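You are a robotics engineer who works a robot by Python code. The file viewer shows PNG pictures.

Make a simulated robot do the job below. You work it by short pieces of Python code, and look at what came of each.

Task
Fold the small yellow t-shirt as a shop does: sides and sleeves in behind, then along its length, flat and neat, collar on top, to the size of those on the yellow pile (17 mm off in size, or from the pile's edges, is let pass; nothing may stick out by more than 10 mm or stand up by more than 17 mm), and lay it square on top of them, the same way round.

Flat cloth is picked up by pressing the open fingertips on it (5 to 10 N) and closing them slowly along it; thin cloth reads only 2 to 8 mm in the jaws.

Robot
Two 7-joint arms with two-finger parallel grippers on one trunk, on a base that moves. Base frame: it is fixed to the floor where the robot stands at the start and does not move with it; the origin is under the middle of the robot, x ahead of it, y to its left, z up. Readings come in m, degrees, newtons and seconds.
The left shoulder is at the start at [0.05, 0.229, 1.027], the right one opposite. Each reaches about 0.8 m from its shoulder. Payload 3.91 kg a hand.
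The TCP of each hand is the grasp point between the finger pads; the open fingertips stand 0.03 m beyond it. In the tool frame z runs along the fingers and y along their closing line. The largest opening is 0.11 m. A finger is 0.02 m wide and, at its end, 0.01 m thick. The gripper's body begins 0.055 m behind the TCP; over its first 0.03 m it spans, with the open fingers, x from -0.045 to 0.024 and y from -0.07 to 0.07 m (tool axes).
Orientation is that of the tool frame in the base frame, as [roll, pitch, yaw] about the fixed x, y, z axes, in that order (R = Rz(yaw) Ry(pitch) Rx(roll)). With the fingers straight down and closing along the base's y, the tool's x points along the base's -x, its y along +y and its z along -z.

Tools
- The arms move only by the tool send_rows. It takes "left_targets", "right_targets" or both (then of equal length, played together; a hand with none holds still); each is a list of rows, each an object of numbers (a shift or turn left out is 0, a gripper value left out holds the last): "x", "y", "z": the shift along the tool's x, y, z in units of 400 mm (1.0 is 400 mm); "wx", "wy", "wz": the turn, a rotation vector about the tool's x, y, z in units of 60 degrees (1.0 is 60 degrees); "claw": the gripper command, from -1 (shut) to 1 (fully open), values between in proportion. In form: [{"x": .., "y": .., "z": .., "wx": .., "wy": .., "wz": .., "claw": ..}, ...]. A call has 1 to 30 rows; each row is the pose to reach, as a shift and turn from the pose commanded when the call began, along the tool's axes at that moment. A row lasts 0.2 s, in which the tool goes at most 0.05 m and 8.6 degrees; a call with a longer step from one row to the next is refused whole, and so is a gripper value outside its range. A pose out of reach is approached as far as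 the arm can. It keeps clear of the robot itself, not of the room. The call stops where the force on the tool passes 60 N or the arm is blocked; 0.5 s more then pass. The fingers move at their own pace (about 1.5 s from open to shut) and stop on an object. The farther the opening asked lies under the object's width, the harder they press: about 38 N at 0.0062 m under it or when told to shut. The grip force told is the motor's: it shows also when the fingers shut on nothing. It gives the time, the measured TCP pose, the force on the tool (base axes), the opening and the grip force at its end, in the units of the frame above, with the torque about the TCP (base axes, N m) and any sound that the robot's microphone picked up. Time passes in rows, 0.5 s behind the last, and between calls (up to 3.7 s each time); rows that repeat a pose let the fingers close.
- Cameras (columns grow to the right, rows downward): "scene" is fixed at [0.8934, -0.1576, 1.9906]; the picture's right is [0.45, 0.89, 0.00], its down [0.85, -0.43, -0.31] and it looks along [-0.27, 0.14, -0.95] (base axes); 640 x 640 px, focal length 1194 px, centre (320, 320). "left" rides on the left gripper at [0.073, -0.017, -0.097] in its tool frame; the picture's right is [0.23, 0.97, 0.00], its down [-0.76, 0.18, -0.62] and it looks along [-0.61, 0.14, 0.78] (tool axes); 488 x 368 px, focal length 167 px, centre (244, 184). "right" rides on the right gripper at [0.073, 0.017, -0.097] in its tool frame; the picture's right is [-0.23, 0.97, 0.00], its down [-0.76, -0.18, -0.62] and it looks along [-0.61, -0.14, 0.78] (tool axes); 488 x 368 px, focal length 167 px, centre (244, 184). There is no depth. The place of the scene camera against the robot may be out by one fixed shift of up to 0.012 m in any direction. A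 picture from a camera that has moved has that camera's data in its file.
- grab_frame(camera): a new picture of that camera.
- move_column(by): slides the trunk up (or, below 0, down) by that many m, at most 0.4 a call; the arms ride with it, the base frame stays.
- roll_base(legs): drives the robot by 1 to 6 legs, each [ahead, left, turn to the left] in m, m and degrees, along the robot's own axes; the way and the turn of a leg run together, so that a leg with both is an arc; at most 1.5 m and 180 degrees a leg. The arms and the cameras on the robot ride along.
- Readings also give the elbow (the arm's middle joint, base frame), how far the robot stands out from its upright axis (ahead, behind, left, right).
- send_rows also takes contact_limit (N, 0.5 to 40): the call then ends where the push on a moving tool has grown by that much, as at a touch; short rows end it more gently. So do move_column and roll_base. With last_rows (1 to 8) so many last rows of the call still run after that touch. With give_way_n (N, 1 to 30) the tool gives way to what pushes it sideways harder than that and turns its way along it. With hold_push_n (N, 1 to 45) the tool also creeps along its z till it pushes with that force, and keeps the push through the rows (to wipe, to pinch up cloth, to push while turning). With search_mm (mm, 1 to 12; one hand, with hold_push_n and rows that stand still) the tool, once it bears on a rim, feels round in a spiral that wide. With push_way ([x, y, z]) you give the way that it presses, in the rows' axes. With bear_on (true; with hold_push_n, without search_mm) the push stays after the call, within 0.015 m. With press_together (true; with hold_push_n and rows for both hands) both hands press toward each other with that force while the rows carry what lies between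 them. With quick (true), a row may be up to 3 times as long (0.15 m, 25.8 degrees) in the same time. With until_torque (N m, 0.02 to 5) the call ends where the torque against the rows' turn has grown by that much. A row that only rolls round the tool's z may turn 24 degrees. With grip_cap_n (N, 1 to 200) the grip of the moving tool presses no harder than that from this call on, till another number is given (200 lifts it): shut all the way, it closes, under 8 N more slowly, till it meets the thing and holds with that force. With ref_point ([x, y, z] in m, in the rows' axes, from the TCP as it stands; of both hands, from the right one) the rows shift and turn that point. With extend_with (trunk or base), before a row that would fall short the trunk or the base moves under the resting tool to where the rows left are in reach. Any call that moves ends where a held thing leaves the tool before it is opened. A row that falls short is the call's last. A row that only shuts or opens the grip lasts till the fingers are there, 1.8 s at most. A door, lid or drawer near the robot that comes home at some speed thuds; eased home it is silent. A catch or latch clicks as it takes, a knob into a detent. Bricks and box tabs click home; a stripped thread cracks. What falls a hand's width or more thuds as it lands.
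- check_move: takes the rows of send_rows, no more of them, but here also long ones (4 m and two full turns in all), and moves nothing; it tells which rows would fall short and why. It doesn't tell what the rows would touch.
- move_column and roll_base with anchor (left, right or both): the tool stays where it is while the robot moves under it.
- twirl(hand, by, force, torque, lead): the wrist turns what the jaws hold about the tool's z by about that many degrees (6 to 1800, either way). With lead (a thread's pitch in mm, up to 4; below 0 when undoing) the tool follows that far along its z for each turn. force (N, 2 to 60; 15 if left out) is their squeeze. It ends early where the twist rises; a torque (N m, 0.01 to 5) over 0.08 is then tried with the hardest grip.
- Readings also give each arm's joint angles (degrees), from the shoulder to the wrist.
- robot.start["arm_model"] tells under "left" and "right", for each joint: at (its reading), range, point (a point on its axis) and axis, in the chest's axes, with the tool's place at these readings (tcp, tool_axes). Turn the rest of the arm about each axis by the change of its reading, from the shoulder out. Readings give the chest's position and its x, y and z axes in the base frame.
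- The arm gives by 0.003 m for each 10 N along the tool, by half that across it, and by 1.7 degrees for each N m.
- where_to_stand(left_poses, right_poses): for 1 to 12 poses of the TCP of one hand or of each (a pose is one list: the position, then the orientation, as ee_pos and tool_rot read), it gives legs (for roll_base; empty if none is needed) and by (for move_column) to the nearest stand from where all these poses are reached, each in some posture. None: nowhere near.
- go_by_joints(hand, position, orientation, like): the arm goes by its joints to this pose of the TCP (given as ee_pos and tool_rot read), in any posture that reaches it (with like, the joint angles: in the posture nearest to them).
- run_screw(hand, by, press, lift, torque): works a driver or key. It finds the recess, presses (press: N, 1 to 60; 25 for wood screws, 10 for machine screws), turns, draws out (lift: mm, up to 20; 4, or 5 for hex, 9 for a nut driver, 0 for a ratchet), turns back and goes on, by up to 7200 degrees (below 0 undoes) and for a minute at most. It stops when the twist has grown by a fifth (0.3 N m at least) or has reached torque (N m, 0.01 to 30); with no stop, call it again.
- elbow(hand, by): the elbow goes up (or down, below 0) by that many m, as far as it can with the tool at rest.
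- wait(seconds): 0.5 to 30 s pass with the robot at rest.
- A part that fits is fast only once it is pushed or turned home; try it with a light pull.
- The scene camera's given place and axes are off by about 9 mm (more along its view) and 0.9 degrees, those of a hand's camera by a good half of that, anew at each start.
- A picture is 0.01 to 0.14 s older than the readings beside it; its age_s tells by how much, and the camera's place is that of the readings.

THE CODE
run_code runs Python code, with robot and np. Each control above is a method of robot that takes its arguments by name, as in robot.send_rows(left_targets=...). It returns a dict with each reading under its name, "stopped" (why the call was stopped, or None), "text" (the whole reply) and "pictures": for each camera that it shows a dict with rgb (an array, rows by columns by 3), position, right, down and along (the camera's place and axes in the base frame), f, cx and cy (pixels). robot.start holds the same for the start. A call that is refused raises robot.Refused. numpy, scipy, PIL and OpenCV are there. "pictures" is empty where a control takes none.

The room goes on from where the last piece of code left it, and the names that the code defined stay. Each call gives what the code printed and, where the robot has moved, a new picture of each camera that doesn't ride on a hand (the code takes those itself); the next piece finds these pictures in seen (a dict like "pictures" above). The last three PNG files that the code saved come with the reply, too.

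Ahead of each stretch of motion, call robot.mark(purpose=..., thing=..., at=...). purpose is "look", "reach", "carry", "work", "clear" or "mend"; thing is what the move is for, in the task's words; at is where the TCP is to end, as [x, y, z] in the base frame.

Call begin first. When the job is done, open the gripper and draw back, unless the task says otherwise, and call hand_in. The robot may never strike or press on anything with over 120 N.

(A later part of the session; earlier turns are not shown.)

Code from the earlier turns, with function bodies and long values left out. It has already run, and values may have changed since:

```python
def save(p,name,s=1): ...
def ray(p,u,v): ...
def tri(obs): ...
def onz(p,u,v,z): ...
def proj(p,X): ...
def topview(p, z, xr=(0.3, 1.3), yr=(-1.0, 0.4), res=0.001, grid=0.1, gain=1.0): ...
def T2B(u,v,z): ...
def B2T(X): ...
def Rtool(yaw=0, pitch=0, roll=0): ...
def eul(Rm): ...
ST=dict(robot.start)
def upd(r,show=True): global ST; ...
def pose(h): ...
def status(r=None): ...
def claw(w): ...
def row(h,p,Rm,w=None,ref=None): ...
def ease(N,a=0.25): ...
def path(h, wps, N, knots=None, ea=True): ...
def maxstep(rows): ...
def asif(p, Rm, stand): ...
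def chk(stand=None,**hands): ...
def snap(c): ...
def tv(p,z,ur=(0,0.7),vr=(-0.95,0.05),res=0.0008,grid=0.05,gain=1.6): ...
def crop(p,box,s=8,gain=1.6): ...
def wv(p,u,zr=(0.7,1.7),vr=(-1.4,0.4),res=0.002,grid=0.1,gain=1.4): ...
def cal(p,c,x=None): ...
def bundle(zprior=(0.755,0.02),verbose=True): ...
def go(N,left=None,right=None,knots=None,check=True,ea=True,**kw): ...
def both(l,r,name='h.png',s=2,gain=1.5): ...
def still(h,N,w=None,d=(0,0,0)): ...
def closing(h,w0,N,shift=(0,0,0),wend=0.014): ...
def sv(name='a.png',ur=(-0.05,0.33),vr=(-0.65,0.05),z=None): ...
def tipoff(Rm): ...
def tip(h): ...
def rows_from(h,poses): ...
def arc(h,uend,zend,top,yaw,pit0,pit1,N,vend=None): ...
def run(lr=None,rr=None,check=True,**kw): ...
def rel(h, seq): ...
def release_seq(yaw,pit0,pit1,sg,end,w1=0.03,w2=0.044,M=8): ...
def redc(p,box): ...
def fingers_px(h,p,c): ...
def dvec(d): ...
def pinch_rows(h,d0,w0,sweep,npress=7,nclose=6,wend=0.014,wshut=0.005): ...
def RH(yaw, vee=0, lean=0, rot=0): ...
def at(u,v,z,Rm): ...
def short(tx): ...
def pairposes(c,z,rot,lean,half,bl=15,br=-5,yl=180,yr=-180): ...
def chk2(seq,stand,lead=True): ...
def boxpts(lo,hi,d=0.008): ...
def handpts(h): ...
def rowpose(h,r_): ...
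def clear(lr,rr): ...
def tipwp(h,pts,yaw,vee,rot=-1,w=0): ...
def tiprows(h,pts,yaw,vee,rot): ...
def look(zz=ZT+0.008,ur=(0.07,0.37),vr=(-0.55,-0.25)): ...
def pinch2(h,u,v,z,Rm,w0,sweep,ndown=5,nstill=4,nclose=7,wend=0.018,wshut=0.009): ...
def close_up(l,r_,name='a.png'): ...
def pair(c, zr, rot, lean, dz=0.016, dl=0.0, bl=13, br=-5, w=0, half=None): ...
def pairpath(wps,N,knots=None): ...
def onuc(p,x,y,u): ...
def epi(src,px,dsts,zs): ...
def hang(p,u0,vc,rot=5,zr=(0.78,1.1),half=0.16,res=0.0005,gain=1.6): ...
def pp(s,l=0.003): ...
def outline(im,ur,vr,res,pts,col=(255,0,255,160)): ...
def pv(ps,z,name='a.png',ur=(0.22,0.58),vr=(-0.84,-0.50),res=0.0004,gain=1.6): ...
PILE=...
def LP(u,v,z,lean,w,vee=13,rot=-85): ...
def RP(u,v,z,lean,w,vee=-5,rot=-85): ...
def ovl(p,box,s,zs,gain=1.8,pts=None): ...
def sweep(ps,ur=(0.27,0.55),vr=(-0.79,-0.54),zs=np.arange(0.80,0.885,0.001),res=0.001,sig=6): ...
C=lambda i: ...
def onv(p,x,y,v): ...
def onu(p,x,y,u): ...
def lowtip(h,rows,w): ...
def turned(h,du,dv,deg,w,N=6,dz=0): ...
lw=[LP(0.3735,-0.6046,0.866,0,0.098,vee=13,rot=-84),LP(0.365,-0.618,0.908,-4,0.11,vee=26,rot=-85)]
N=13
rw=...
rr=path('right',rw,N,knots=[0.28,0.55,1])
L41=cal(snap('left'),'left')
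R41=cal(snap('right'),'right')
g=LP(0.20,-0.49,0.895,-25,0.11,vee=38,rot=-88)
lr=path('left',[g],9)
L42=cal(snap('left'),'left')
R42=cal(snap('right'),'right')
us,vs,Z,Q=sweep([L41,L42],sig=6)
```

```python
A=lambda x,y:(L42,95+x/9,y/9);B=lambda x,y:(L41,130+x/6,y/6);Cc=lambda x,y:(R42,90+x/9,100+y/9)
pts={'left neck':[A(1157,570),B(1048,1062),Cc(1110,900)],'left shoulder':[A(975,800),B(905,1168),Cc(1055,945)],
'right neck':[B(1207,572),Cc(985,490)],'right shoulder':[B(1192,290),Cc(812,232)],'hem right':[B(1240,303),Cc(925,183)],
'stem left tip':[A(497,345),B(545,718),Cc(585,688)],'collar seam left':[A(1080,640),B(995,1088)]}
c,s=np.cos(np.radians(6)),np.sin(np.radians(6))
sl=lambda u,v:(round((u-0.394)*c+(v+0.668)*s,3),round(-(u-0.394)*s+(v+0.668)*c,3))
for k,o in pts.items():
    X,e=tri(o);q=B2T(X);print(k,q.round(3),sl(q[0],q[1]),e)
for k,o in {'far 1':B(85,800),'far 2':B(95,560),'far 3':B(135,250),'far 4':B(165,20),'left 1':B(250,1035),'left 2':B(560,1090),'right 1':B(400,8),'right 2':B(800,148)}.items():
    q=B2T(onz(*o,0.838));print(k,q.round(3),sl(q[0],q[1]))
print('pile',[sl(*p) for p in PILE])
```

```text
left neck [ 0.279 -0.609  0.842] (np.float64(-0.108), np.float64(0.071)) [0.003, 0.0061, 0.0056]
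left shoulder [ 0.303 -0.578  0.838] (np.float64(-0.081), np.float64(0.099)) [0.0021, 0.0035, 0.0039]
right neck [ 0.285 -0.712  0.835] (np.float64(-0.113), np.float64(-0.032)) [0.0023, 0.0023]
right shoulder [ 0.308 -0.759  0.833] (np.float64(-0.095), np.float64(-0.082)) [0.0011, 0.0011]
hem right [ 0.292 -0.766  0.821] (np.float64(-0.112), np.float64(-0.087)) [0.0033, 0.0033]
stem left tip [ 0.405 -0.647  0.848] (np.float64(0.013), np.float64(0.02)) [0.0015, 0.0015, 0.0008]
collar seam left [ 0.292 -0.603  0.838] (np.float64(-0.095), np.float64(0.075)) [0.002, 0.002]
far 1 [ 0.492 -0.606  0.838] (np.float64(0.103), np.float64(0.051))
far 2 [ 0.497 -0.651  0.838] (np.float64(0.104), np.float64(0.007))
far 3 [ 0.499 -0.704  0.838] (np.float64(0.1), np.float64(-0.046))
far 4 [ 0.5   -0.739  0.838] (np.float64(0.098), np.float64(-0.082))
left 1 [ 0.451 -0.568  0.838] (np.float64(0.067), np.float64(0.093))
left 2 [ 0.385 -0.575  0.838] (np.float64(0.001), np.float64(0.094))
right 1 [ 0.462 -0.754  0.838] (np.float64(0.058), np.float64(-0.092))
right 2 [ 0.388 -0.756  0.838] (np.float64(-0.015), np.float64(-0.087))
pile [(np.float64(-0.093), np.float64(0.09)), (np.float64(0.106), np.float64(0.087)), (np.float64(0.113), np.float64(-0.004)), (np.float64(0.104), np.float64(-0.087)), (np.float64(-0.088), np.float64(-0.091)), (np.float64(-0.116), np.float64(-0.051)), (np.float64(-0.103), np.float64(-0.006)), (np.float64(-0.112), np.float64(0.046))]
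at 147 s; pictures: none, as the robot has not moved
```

```python
for k,o,zs in [('pile top shirt, near left corner',A(1135,862),(0.80,0.806)),('pile lower shirt, near left corner',A(1195,897),(0.78,0.785)),('pile top shirt left edge',A(800,868),(0.80,0.806)),('pile top shirt neck',A(1255,580),(0.812,)),('packet shoulder',A(975,800),(0.838,0.843)),('packet shoulder from above',B(905,1168),(0.838,0.843))]:
    print(k,[B2T(onz(*o,z)).round(3) for z in zs])
print(tip('left').round(3),tip('right').round(3),ST['left_width'],ST['right_width'])
```

```text
pile top shirt, near left corner [array([ 0.297, -0.593,  0.8  ]), array([ 0.293, -0.589,  0.806])]
pile lower shirt, near left corner [array([ 0.295, -0.597,  0.78 ]), array([ 0.292, -0.595,  0.785])]
pile top shirt left edge [array([ 0.366, -0.589,  0.8  ]), array([ 0.361, -0.585,  0.806])]
pile top shirt neck [array([ 0.279, -0.633,  0.812])]
packet shoulder [array([ 0.304, -0.58 ,  0.838]), array([ 0.3  , -0.578,  0.843])]
packet shoulder from above [array([ 0.306, -0.579,  0.838]), array([ 0.308, -0.58 ,  0.843])]
[ 0.199 -0.49   0.895] [ 0.17  -0.774  0.925] 0.1101 0.1098
at 147 s; pictures: none, as the robot has not moved
```

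```python
w=0.06
lw=[LP(0.30,-0.56,0.892,-10,w,vee=22,rot=-87),LP(0.362,-0.600,0.868,-2.2,w,vee=13,rot=-87),LP(0.362,-0.600,0.8322,-2.2,w,vee=13,rot=-87)]
rw=[RP(0.30,-0.748,0.893,-6,w,vee=-4,rot=-85),RP(0.365,-0.735,0.864,0,w,vee=-5,rot=-87),RP(0.365,-0.735,0.829,0,w,vee=-5,rot=-87)]
N=13
lr=path('left',lw,N,knots=[0.42,0.72,1]);rr=path('right',rw,N,knots=[0.42,0.72,1])
print(clear(lr,rr));print(lowtip('left',lr,0.08))
robot.mark(purpose='reach',thing='shoulders of the yellow t-shirt',at=[float(x) for x in lw[-1][0]])
run(lr,rr)
L43=cal(snap('left'),'left');R43=cal(snap('right'),'right')
both(L43,R43,'h.png',s=2,gain=1.5)
pv([L43,R43],0.832,'a.png')
print(tip('left'),tip('right'),ST['left_torque'],ST['right_torque'])
```

```text
hands apart 0.026, top under shelf 1.161
[array([ 0.161, -0.497,  0.874]), array([ 0.175, -0.507,  0.876]), array([ 0.196, -0.522,  0.878]), array([ 0.217, -0.538,  0.88 ]), array([ 0.238, -0.553,  0.882]), array([ 0.259, -0.568,  0.883]), array([ 0.284, -0.585,  0.88 ]), array([ 0.305, -0.599,  0.873]), array([ 0.312, -0.603,  0.865]), array([ 0.312, -0.603,  0.854]), array([ 0.312, -0.603,  0.843]), array([ 0.312, -0.603,  0.835]), array([ 0.312, -0.603,  0.83 ])]
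[(0.0329, 4.98), (0.0317, 3.37)]
t 149.5 stopped None
left uvz [ 0.3607 -0.5938  0.8619] z [ 0.04 -0.22 -0.97] x [ 0.04 -0.97  0.22] F [0.2 0.  2.3] w 0.0602 g 0.1 q [93.2, 13.3, -92.1, 65.6, -80.6, 78.3, -35.4] elb [ 0.15 -0.33  1.05]
right uvz [ 0.3651 -0.7373  0.8597] z [-0.    0.09 -1.  ] x [ 0.05 -0.99 -0.09] F [-0.   0.1  2.2] w 0.06 g 0.1 q [85.8, 24.1, -78.5, 68.6, -93.3, 94.2, 130.9] elb [ 0.14 -0.94  1.01]
base [-0.202 -0.609] -0.1 chest [0.2036, -0.2964, 1.0285]
[ 0.36204713 -0.60050364  0.83268497] [ 0.36506385 -0.734591    0.82981881] [0.0, 0.0, 0.0] [0.0, 0.0, 0.02]
at 150 s; pictures: scene, h.png, a.png
```

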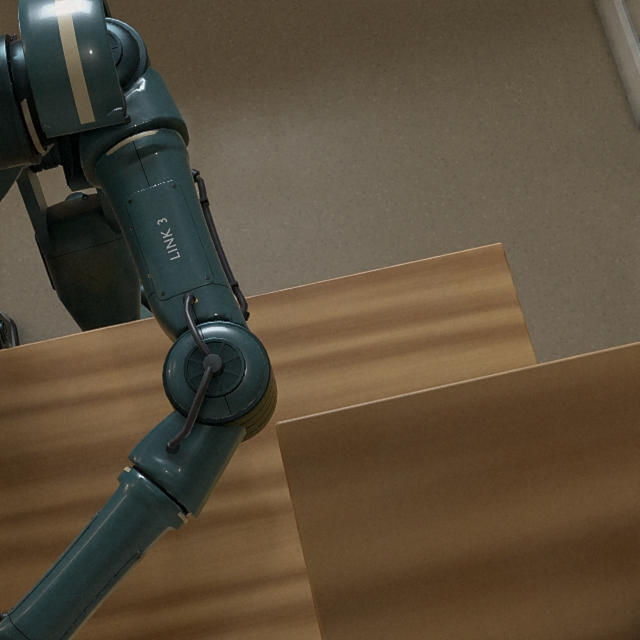

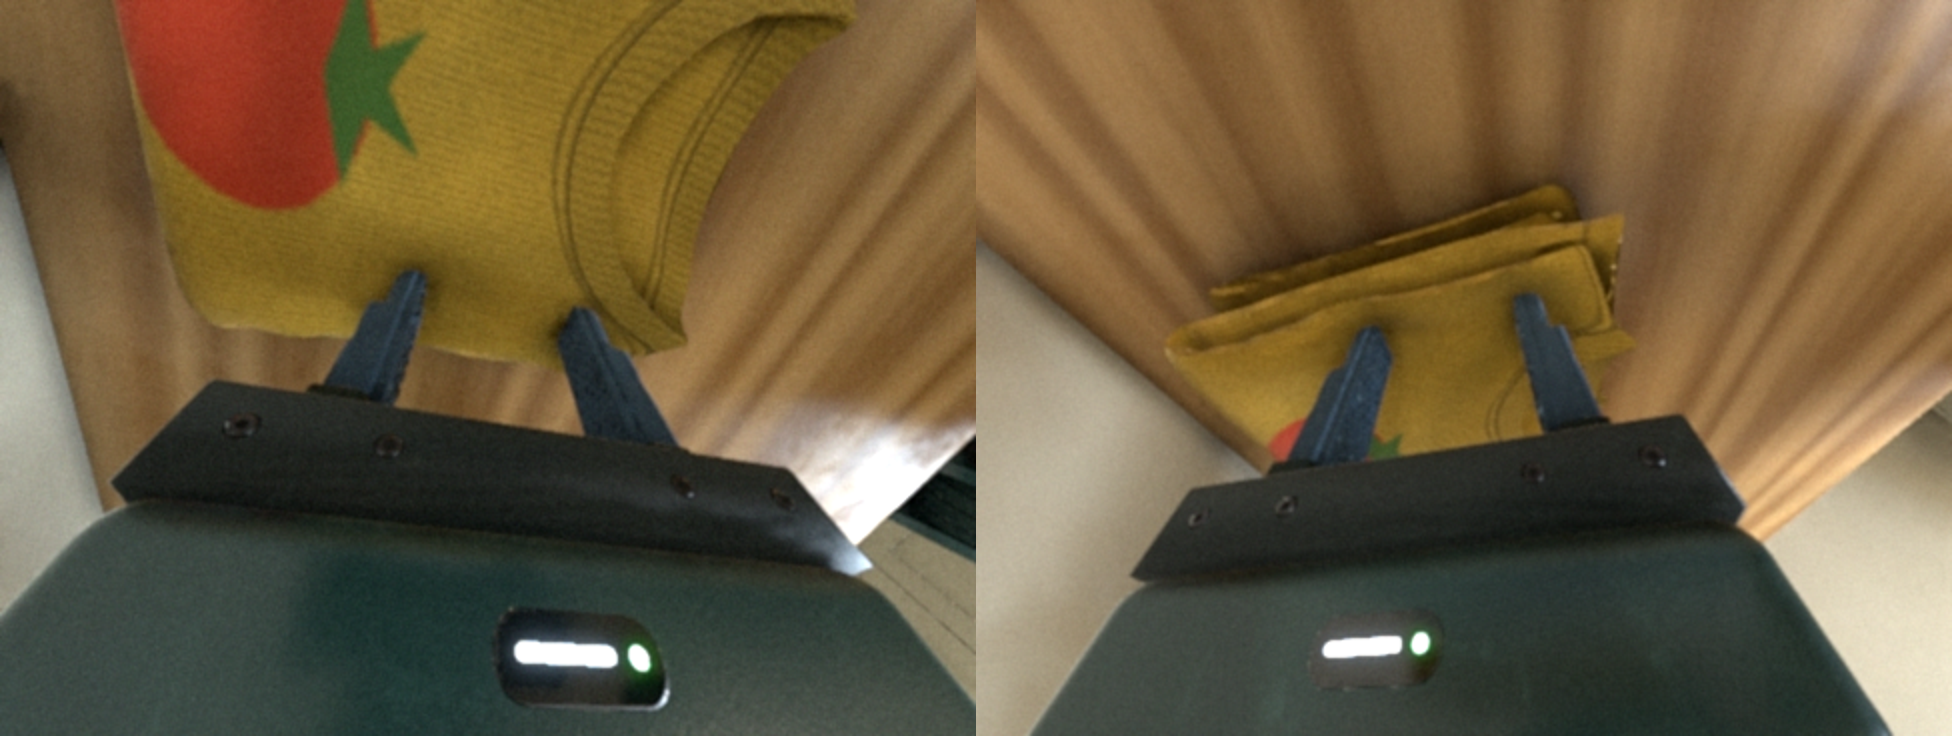

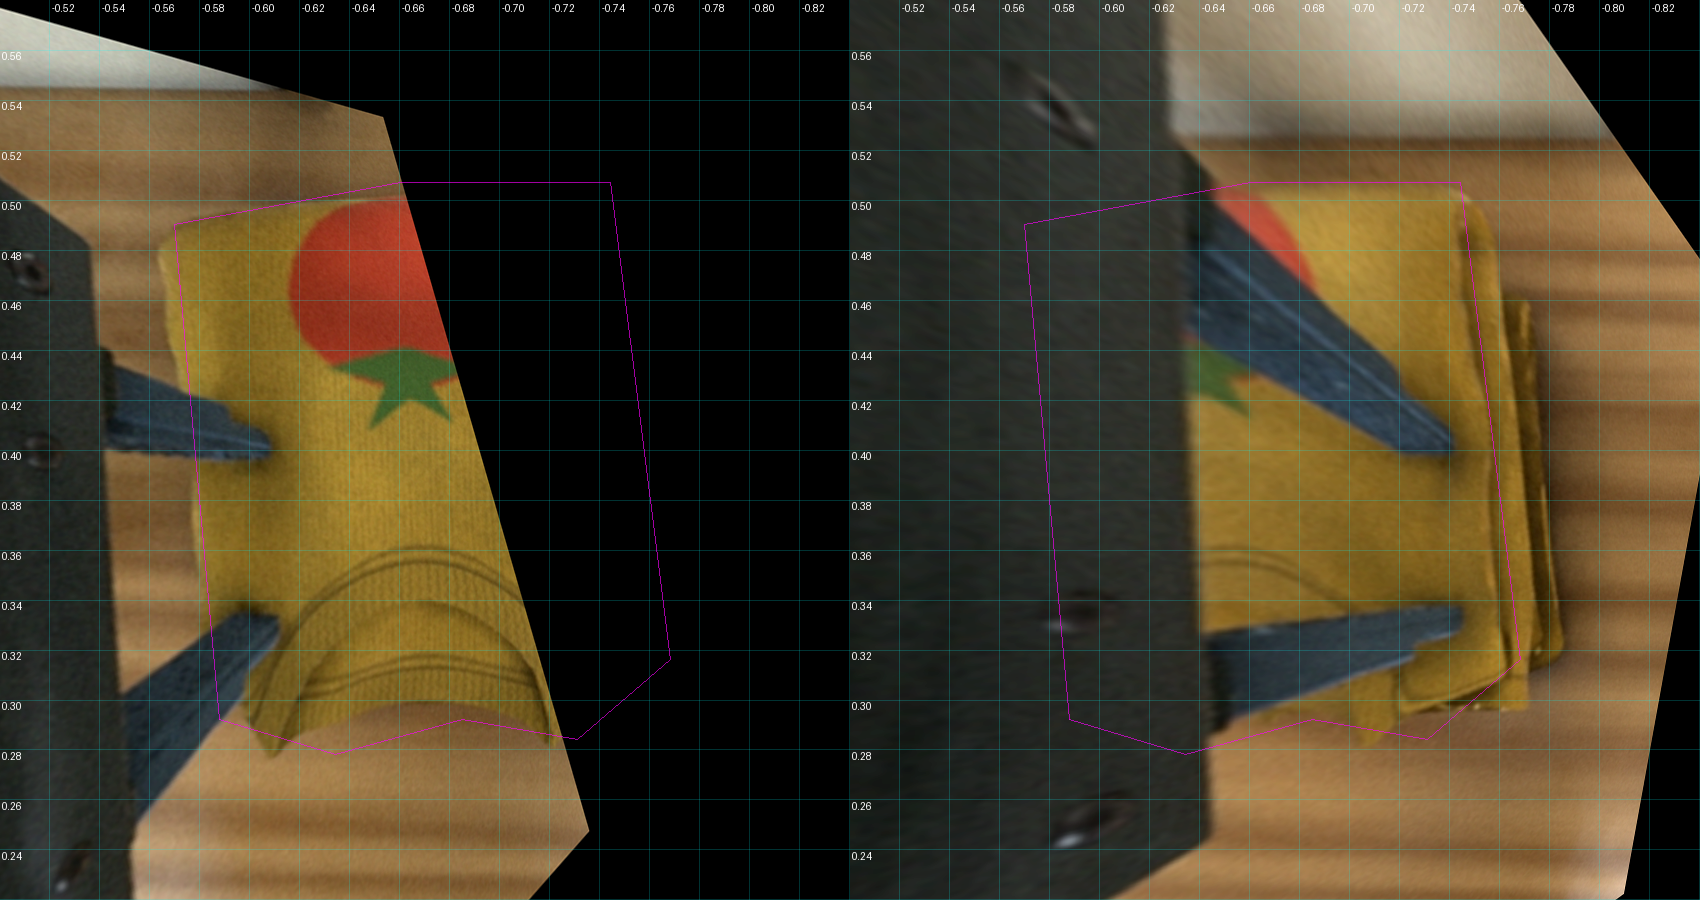

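```python
lr=turned('left',-0.0005,-0.0088,2.2,[None],dz=-0.0003);rr=turned('right',0.0,-0.0083,1.5,[None],dz=-0.0002)
print(clear(lr,rr))
robot.mark(purpose='work',thing='yellow t-shirt (square the collar half)',at=[float(x) for x in rowpose('left',lr[-1])[0]])
run(lr,rr)
L44=cal(snap('left'),'left');R44=cal(snap('right'),'right')
both(L44,R44,'h.png',s=2,gain=1.5)
pv([L44,R44],0.832,'a.png')
print(tip('left'),tip('right'))
```

```text
hands apart 0.026, top under shelf 1.113
[(0.0018, 0.44), (0.0017, 0.3)]
t 151.2 stopped None
left uvz [ 0.3601 -0.6024  0.8612] z [ 0.06 -0.22 -0.97] x [ 0.08 -0.97  0.22] F [-0.3  1.9  2.8] w 0.0602 g 0.1 q [93.4, 12.2, -92.5, 65.5, -81.2, 77.6, -32.3] elb [ 0.15 -0.33  1.05]
right uvz [ 0.3654 -0.7453  0.8596] z [-0.    0.09 -1.  ] x [ 0.08 -0.99 -0.09] F [-0.   1.7  2.1] w 0.06 g 0.1 q [85.8, 25.1, -78.6, 68.8, -93.3, 94.4, 128.6] elb [ 0.13 -0.95  1.01]
base [-0.202 -0.609] -0.1 chest [0.2036, -0.2962, 1.0284]
[ 0.361838   -0.60904421  0.83199245] [ 0.36529358 -0.74277145  0.82970982]
at 152 s; pictures: scene, h.png, a.png
```

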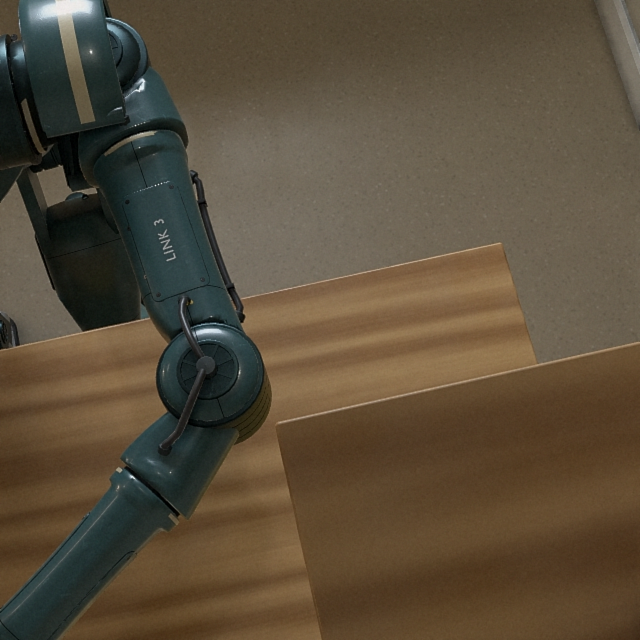

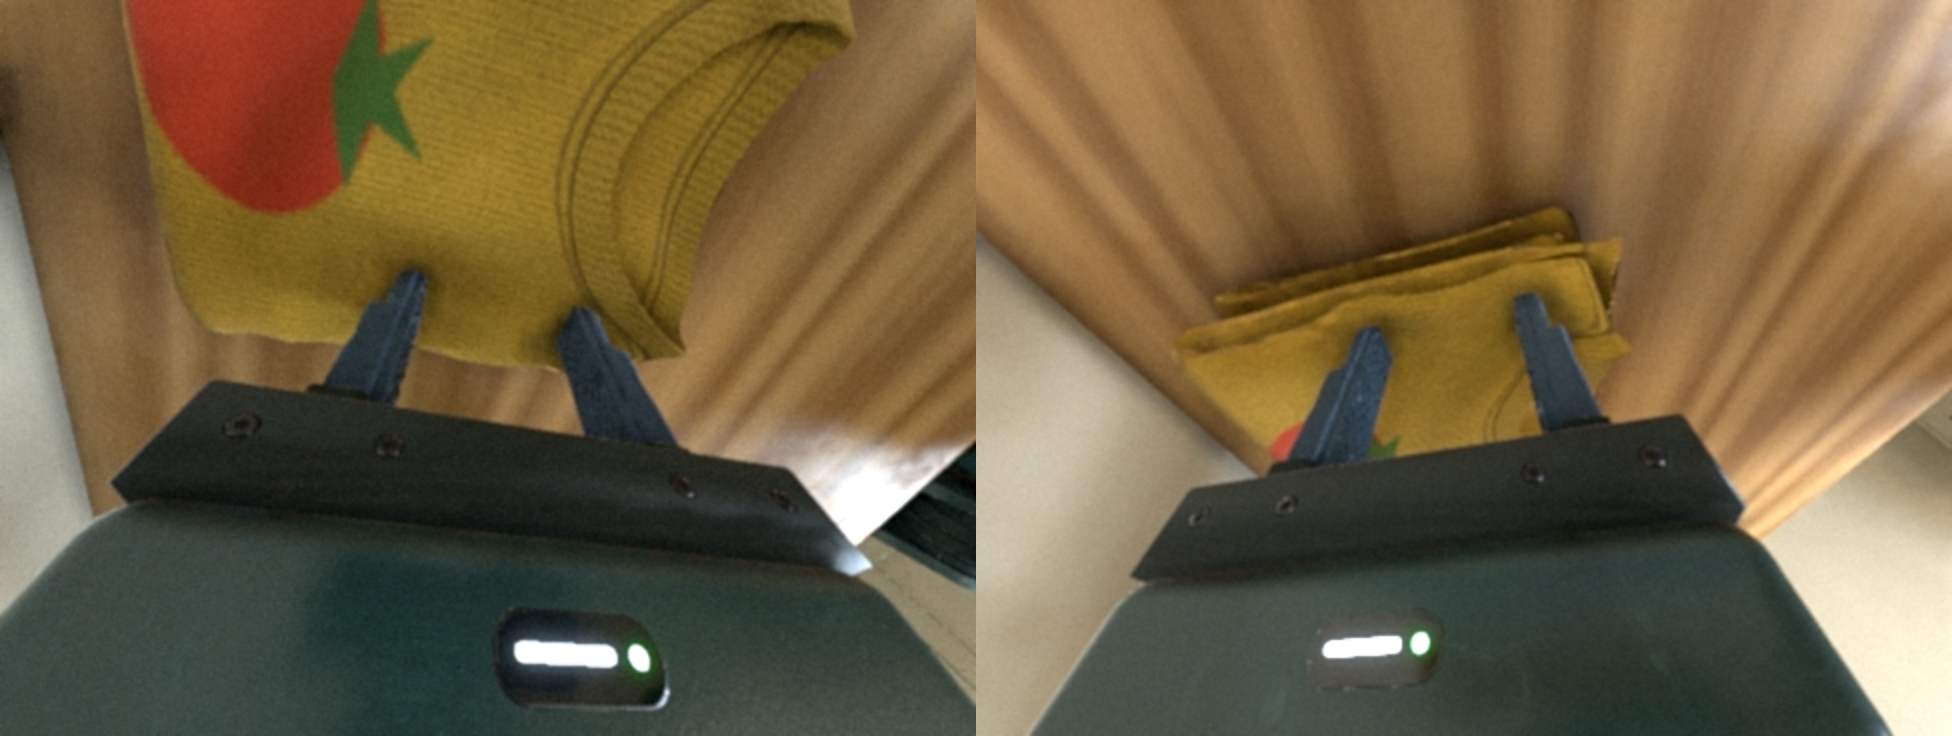

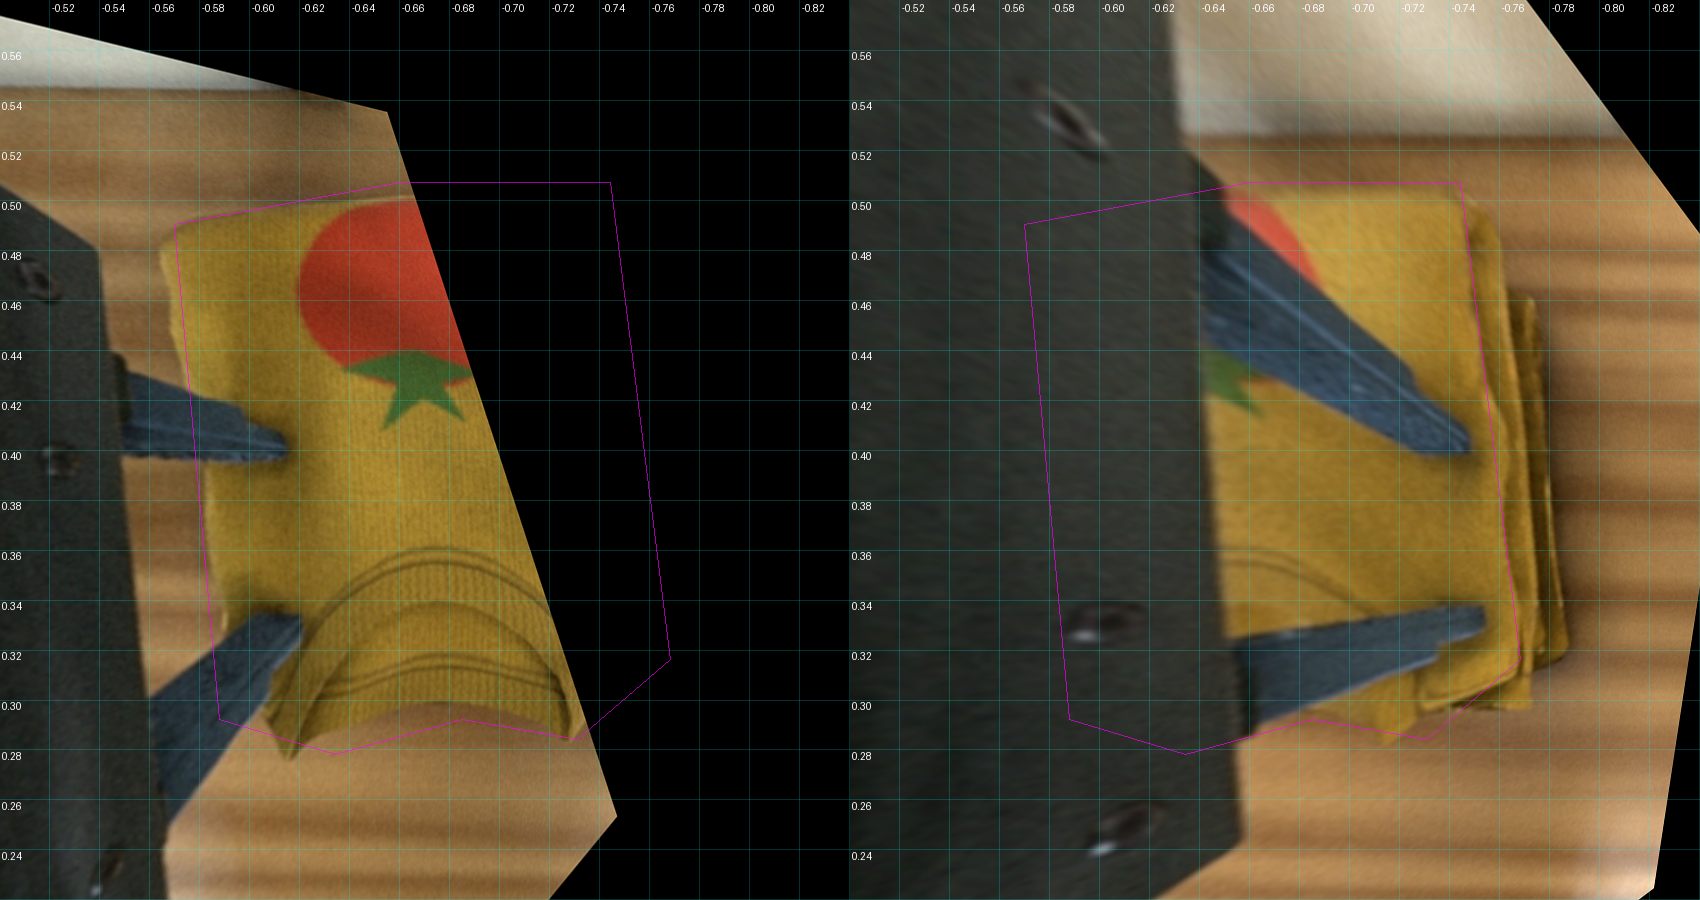

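```python
lw=[LP(0.362,-0.609,0.866,-2.2,0.06,vee=13,rot=-85),LP(0.350,-0.615,0.908,-5,0.11,vee=27,rot=-85)]
rw=[RP(0.365,-0.743,0.864,0,0.06,vee=-5,rot=-85.5),RP(0.305,-0.757,0.900,-8,0.11,vee=-3,rot=-84),RP(0.17,-0.765,0.925,-20,0.11,vee=0,rot=-80)]
N=12
lr=path('left',lw,N,knots=[0.3,1]);rr=path('right',rw,N,knots=[0.3,0.57,1])
print(clear(lr,rr))
robot.mark(purpose='clear',thing='yellow t-shirt on the pile',at=[float(x) for x in rw[-1][0]])
run(lr,rr)
L45=cal(snap('left'),'left');R45=cal(snap('right'),'right')
both(L45,R45,'h.png',s=2,gain=1.5)
pv([L45,R45],0.838,'a.png')
```

```text
hands apart 0.025, top under shelf 1.174
[(0.0117, 2.06), (0.0348, 3.13)]
t 154.5 stopped None
left uvz [ 0.3464 -0.6016  0.9339] z [ 0.12 -0.45 -0.89] x [ 0.04 -0.89  0.46] F [-0.1  0.5  0.4] w 0.1101 g 0.0 q [95.2, 21.7, -84.4, 77.0, -77.5, 72.4, -30.8] elb [ 0.14 -0.28  1.06]
right uvz [ 0.1599 -0.7668  0.9529] z [ 0.33  0.06 -0.94] x [ 0.17 -0.99  0.  ] F [ 0.4 -0.1  0. ] w 0.1101 g 0.0 q [94.1, 51.0, -70.2, 133.7, -91.1, 98.8, 161.5] elb [ 0.05 -1.06  1.05]
base [-0.202 -0.609] -0.1 chest [0.2038, -0.2965, 1.0289]
at 155 s; pictures: scene, h.png, a.png
```

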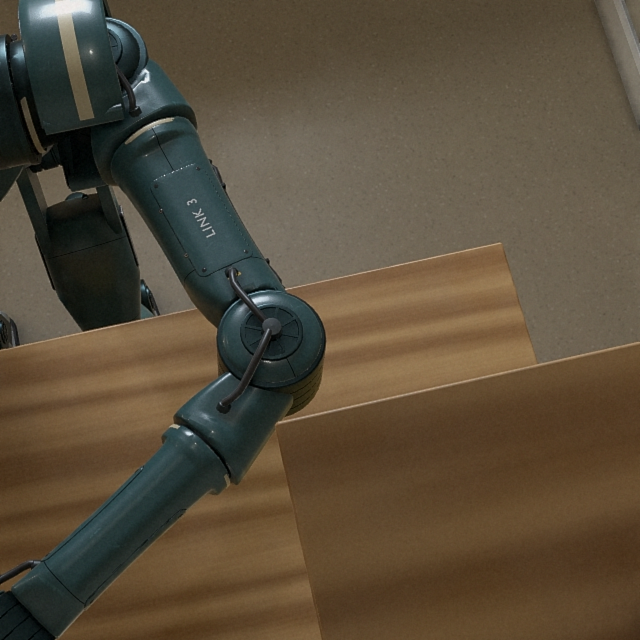

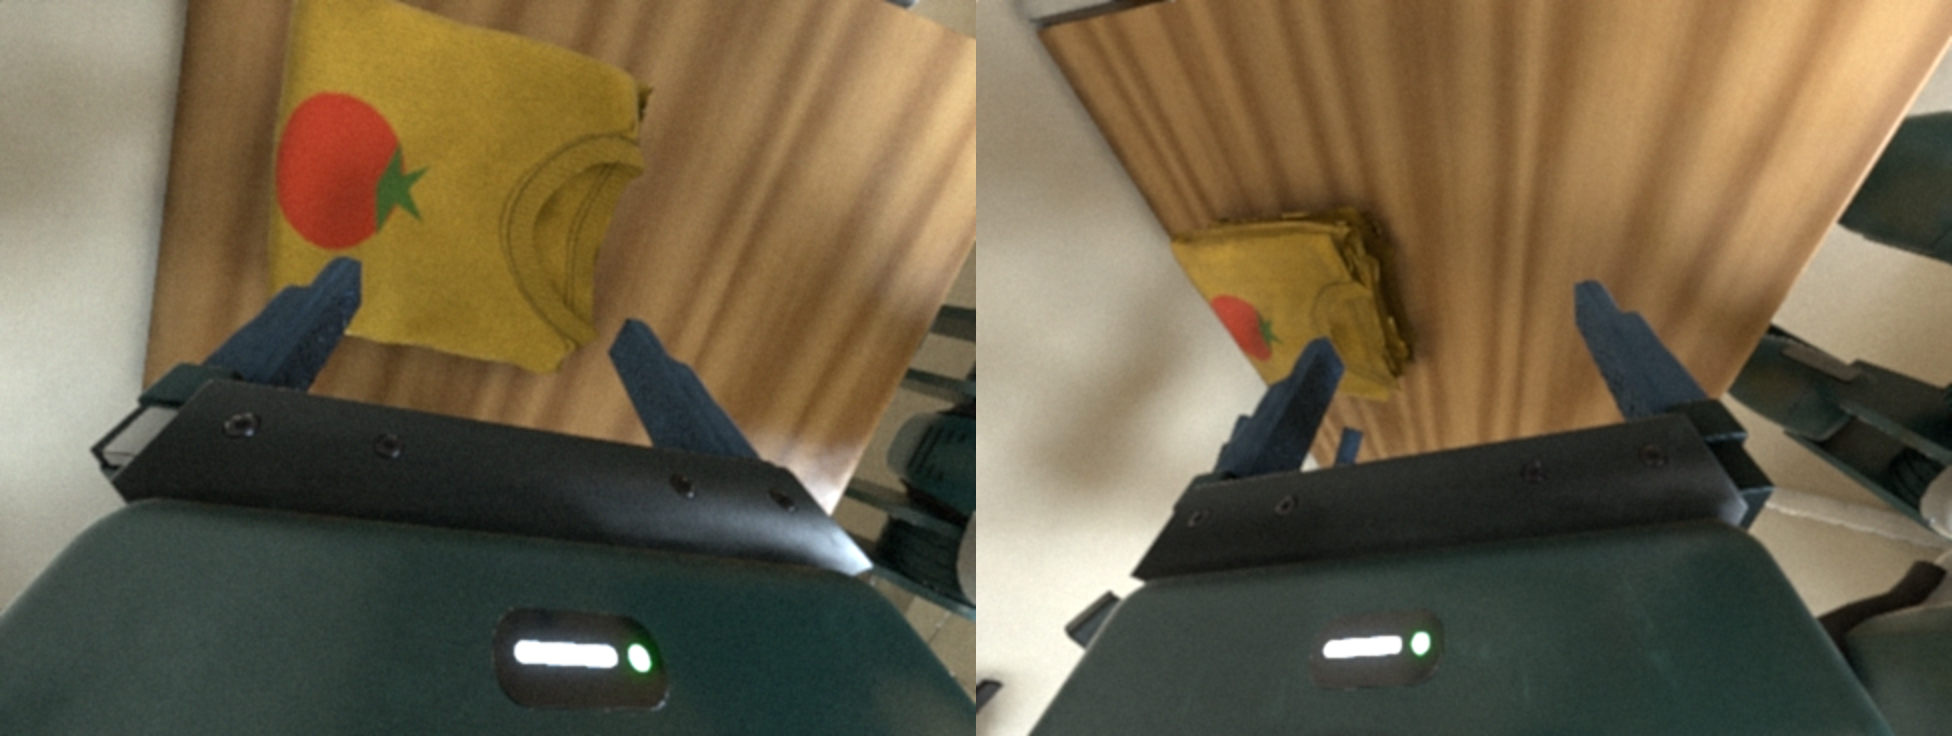

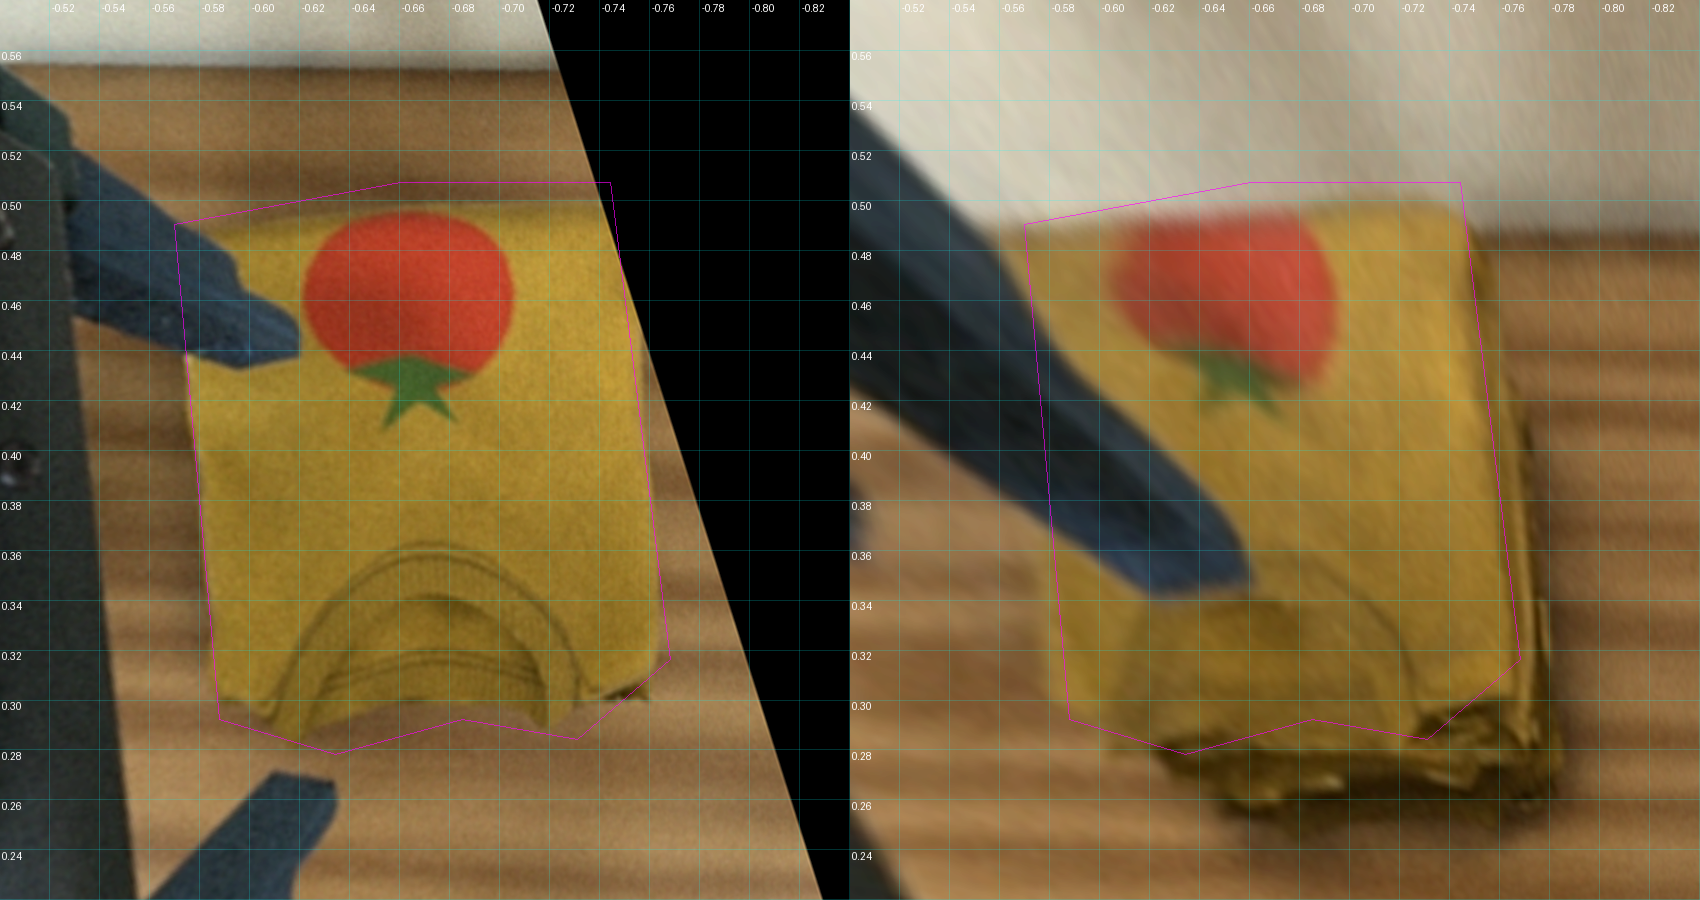

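```python
g=LP(0.19,-0.51,0.905,-22,0.11,vee=38,rot=-88)
lr=path('left',[g],8)
print(clear(lr,still('right',8)))
robot.mark(purpose='clear',thing='yellow t-shirt on the pile',at=[float(x) for x in g[0]])
run(lr)
L46=cal(snap('left'),'left');R46=cal(snap('right'),'right')
pv([L45,L46,R46],0.842,'a.png',res=0.00052)
crop(L46,(80,0,260,130),8,1.9).save('b.png')
crop(R46,(85,95,235,210),9,1.8).save('c.png')
us,vs,Z,Q=sweep([L45,L46],sig=6)
print('      '+' '.join('%6.2f'%v for v in vs[40:200:10]))
for i in range(50,len(us)-10,10):
    print('%.3f '%us[i]+' '.join(('%6.3f'%Z[i,j]) if Q[i,j]>0.6 else '   .  ' for j in range(40,200,10)))
```

```text
hands apart 0.131, top under shelf 1.156
[(0.0302, 3.17)]
t 156.6 stopped None
left uvz [ 0.1809 -0.4916  0.9273] z [ 0.32 -0.6  -0.73] x [-0.2  -0.8   0.57] F [-0.   0.9  0.4] w 0.1101 g 0.1 q [91.8, 65.0, -83.0, 133.9, -89.6, 53.0, -24.3] elb [-0.   -0.1   1.03]
right uvz [ 0.1606 -0.7668  0.9525] z [ 0.33  0.06 -0.94] x [ 0.17 -0.99 -0.  ] F [ 0.3 -0.1 -0.2] w 0.1101 g 0.0 q [94.2, 50.9, -70.1, 133.3, -90.8, 98.9, 161.3] elb [ 0.05 -1.06  1.05]
base [-0.202 -0.609] -0.1 chest [0.2039, -0.2965, 1.0272]
       -0.58  -0.59  -0.60  -0.61  -0.62  -0.63  -0.64  -0.65  -0.66  -0.67  -0.68  -0.69  -0.70  -0.71  -0.72  -0.73
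0.500    .      .      .      .      .      .      .      .      .      .      .      .      .      .    0.840  0.836
0.490    .      .      .      .      .      .      .      .      .      .      .      .      .      .    0.837  0.829
0.480    .      .      .      .      .      .      .      .      .      .      .      .      .      .      .    0.827
0.470    .      .      .      .      .      .      .      .      .      .      .    0.845  0.845    .      .      .  
0.460    .      .      .      .    0.849  0.848    .      .      .      .      .    0.845  0.845    .      .      .  
0.450    .      .      .      .      .    0.849    .      .      .      .      .    0.846  0.845    .      .      .  
0.440    .      .      .      .      .    0.849  0.849  0.846    .    0.841  0.839  0.837  0.846  0.828    .      .  
0.430    .      .      .      .      .    0.850  0.848  0.847  0.845  0.840    .    0.836  0.836    .      .      .  
0.420    .      .      .      .      .    0.850  0.848  0.847    .      .      .      .      .      .      .      .  
0.410  0.841  0.841    .      .      .      .      .      .      .    0.842    .      .      .      .      .      .  
0.400  0.842    .      .      .      .      .      .      .      .      .      .      .      .      .      .      .  
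0.390    .      .      .      .      .      .      .      .      .      .      .      .      .      .      .      .  
0.380    .    0.836    .      .      .      .      .      .      .      .      .      .      .      .      .      .  
0.370    .    0.837    .      .      .      .      .      .      .      .      .      .      .      .      .      .  
0.360    .    0.838    .      .      .      .      .    0.839    .    0.838  0.839  0.841    .      .      .      .  
0.350    .    0.838    .      .      .    0.831  0.837  0.838    .    0.838  0.838  0.840  0.841    .      .      .  
0.340    .      .      .      .      .      .    0.833    .      .    0.837  0.838  0.839    .      .      .      .  
0.330    .      .      .      .      .      .      .      .      .      .    0.837    .      .      .      .      .  
0.320  0.819    .      .      .      .      .      .      .    0.807  0.828  0.828    .      .      .      .      .  
0.310    .      .      .    0.856    .      .      .      .      .      .      .      .      .      .      .      .  
0.300    .      .      .      .      .      .      .      .      .      .      .      .      .      .      .      .  
0.290  0.883    .      .      .      .      .      .      .      .      .      .      .      .      .      .      .
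at 157 s; pictures: scene, a.png, b.png, c.png
```

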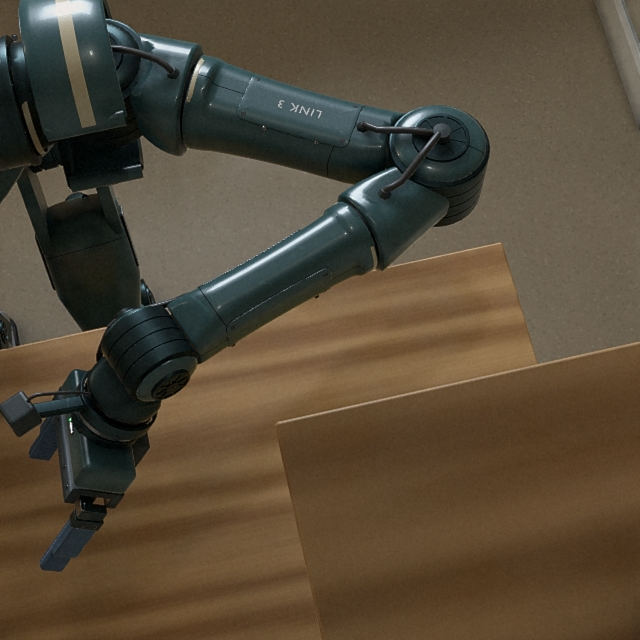

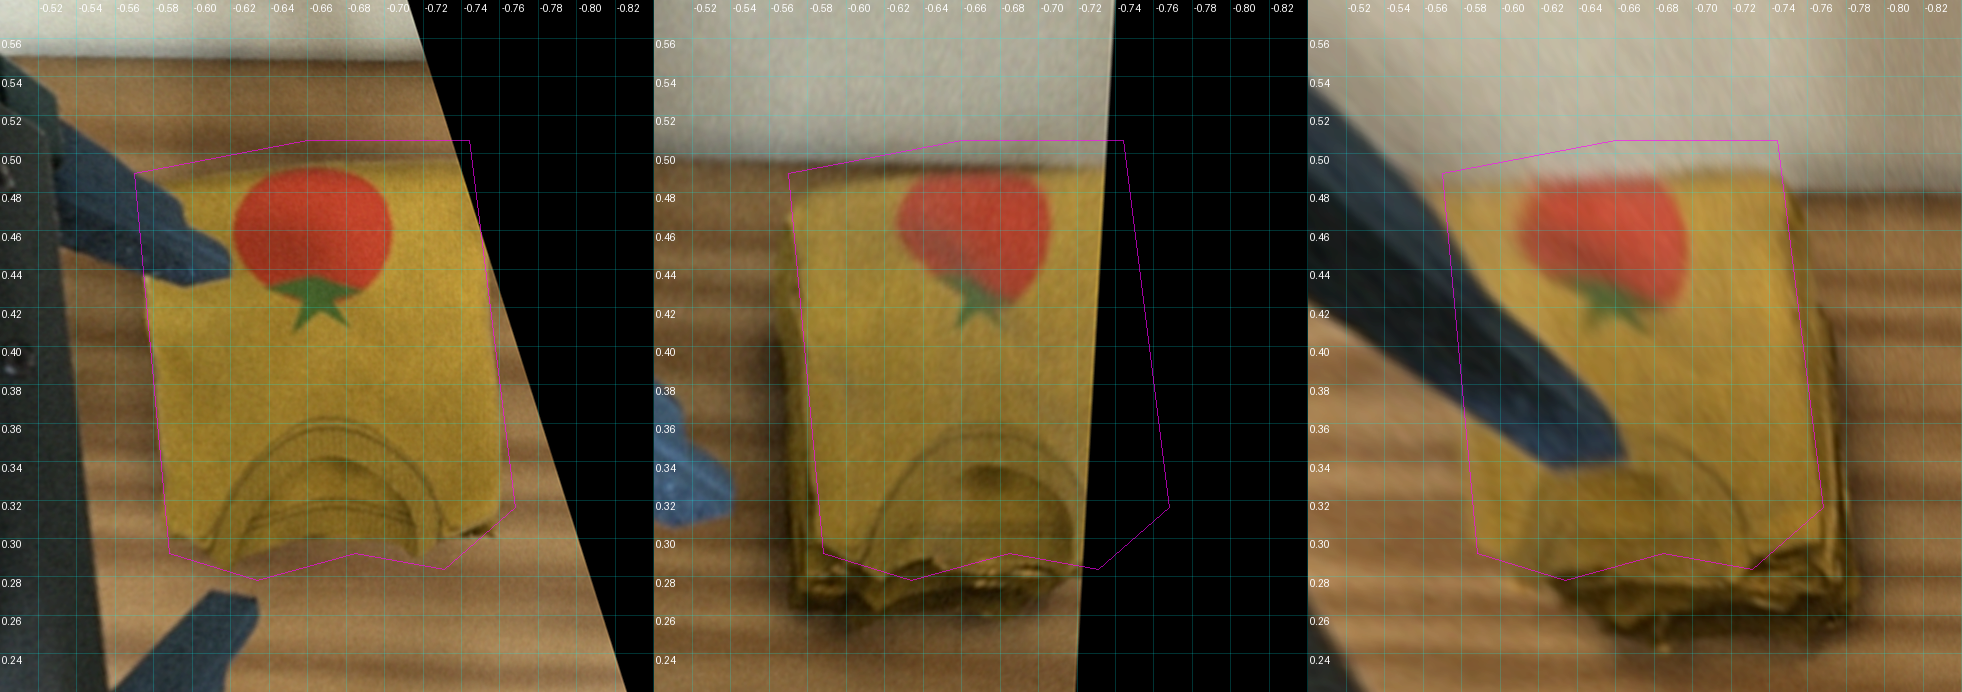

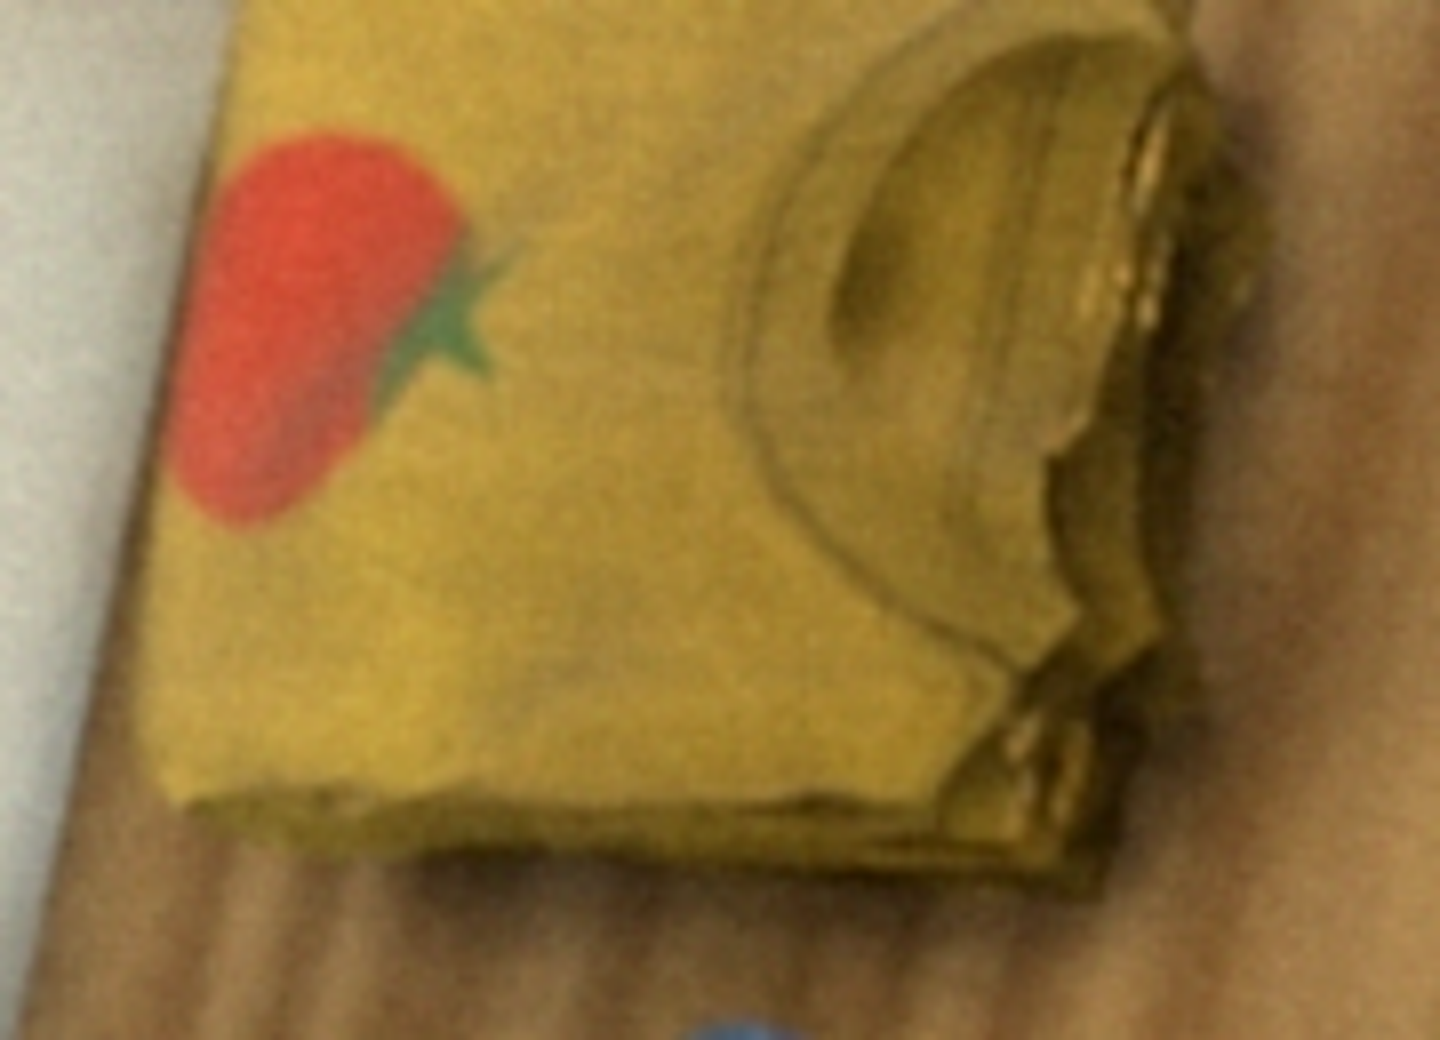

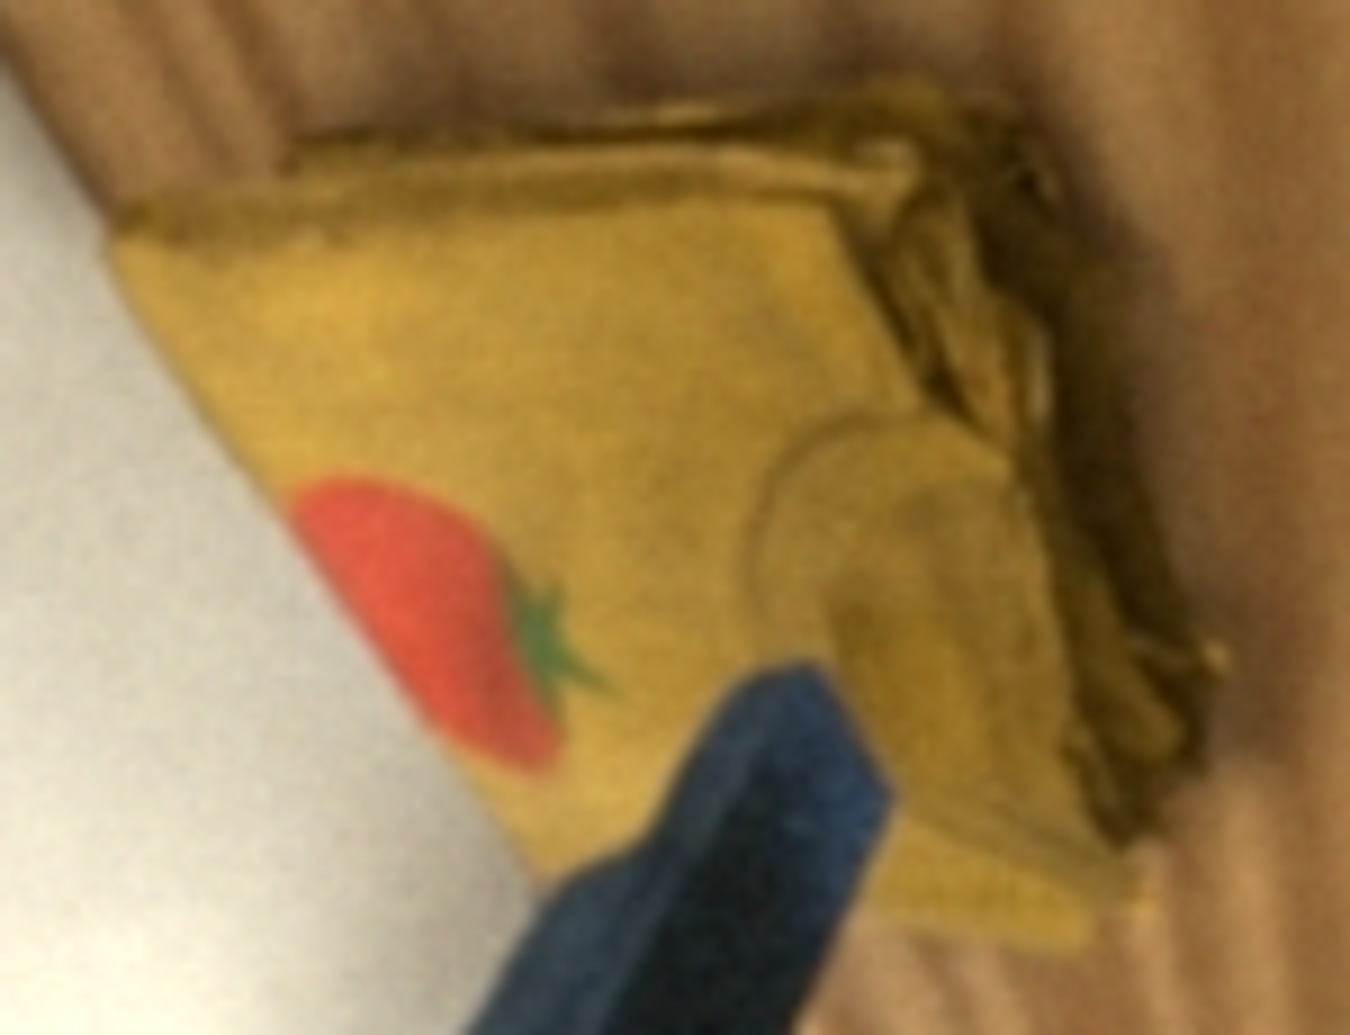

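Request:
hand_in()

```text
Handed in.
```

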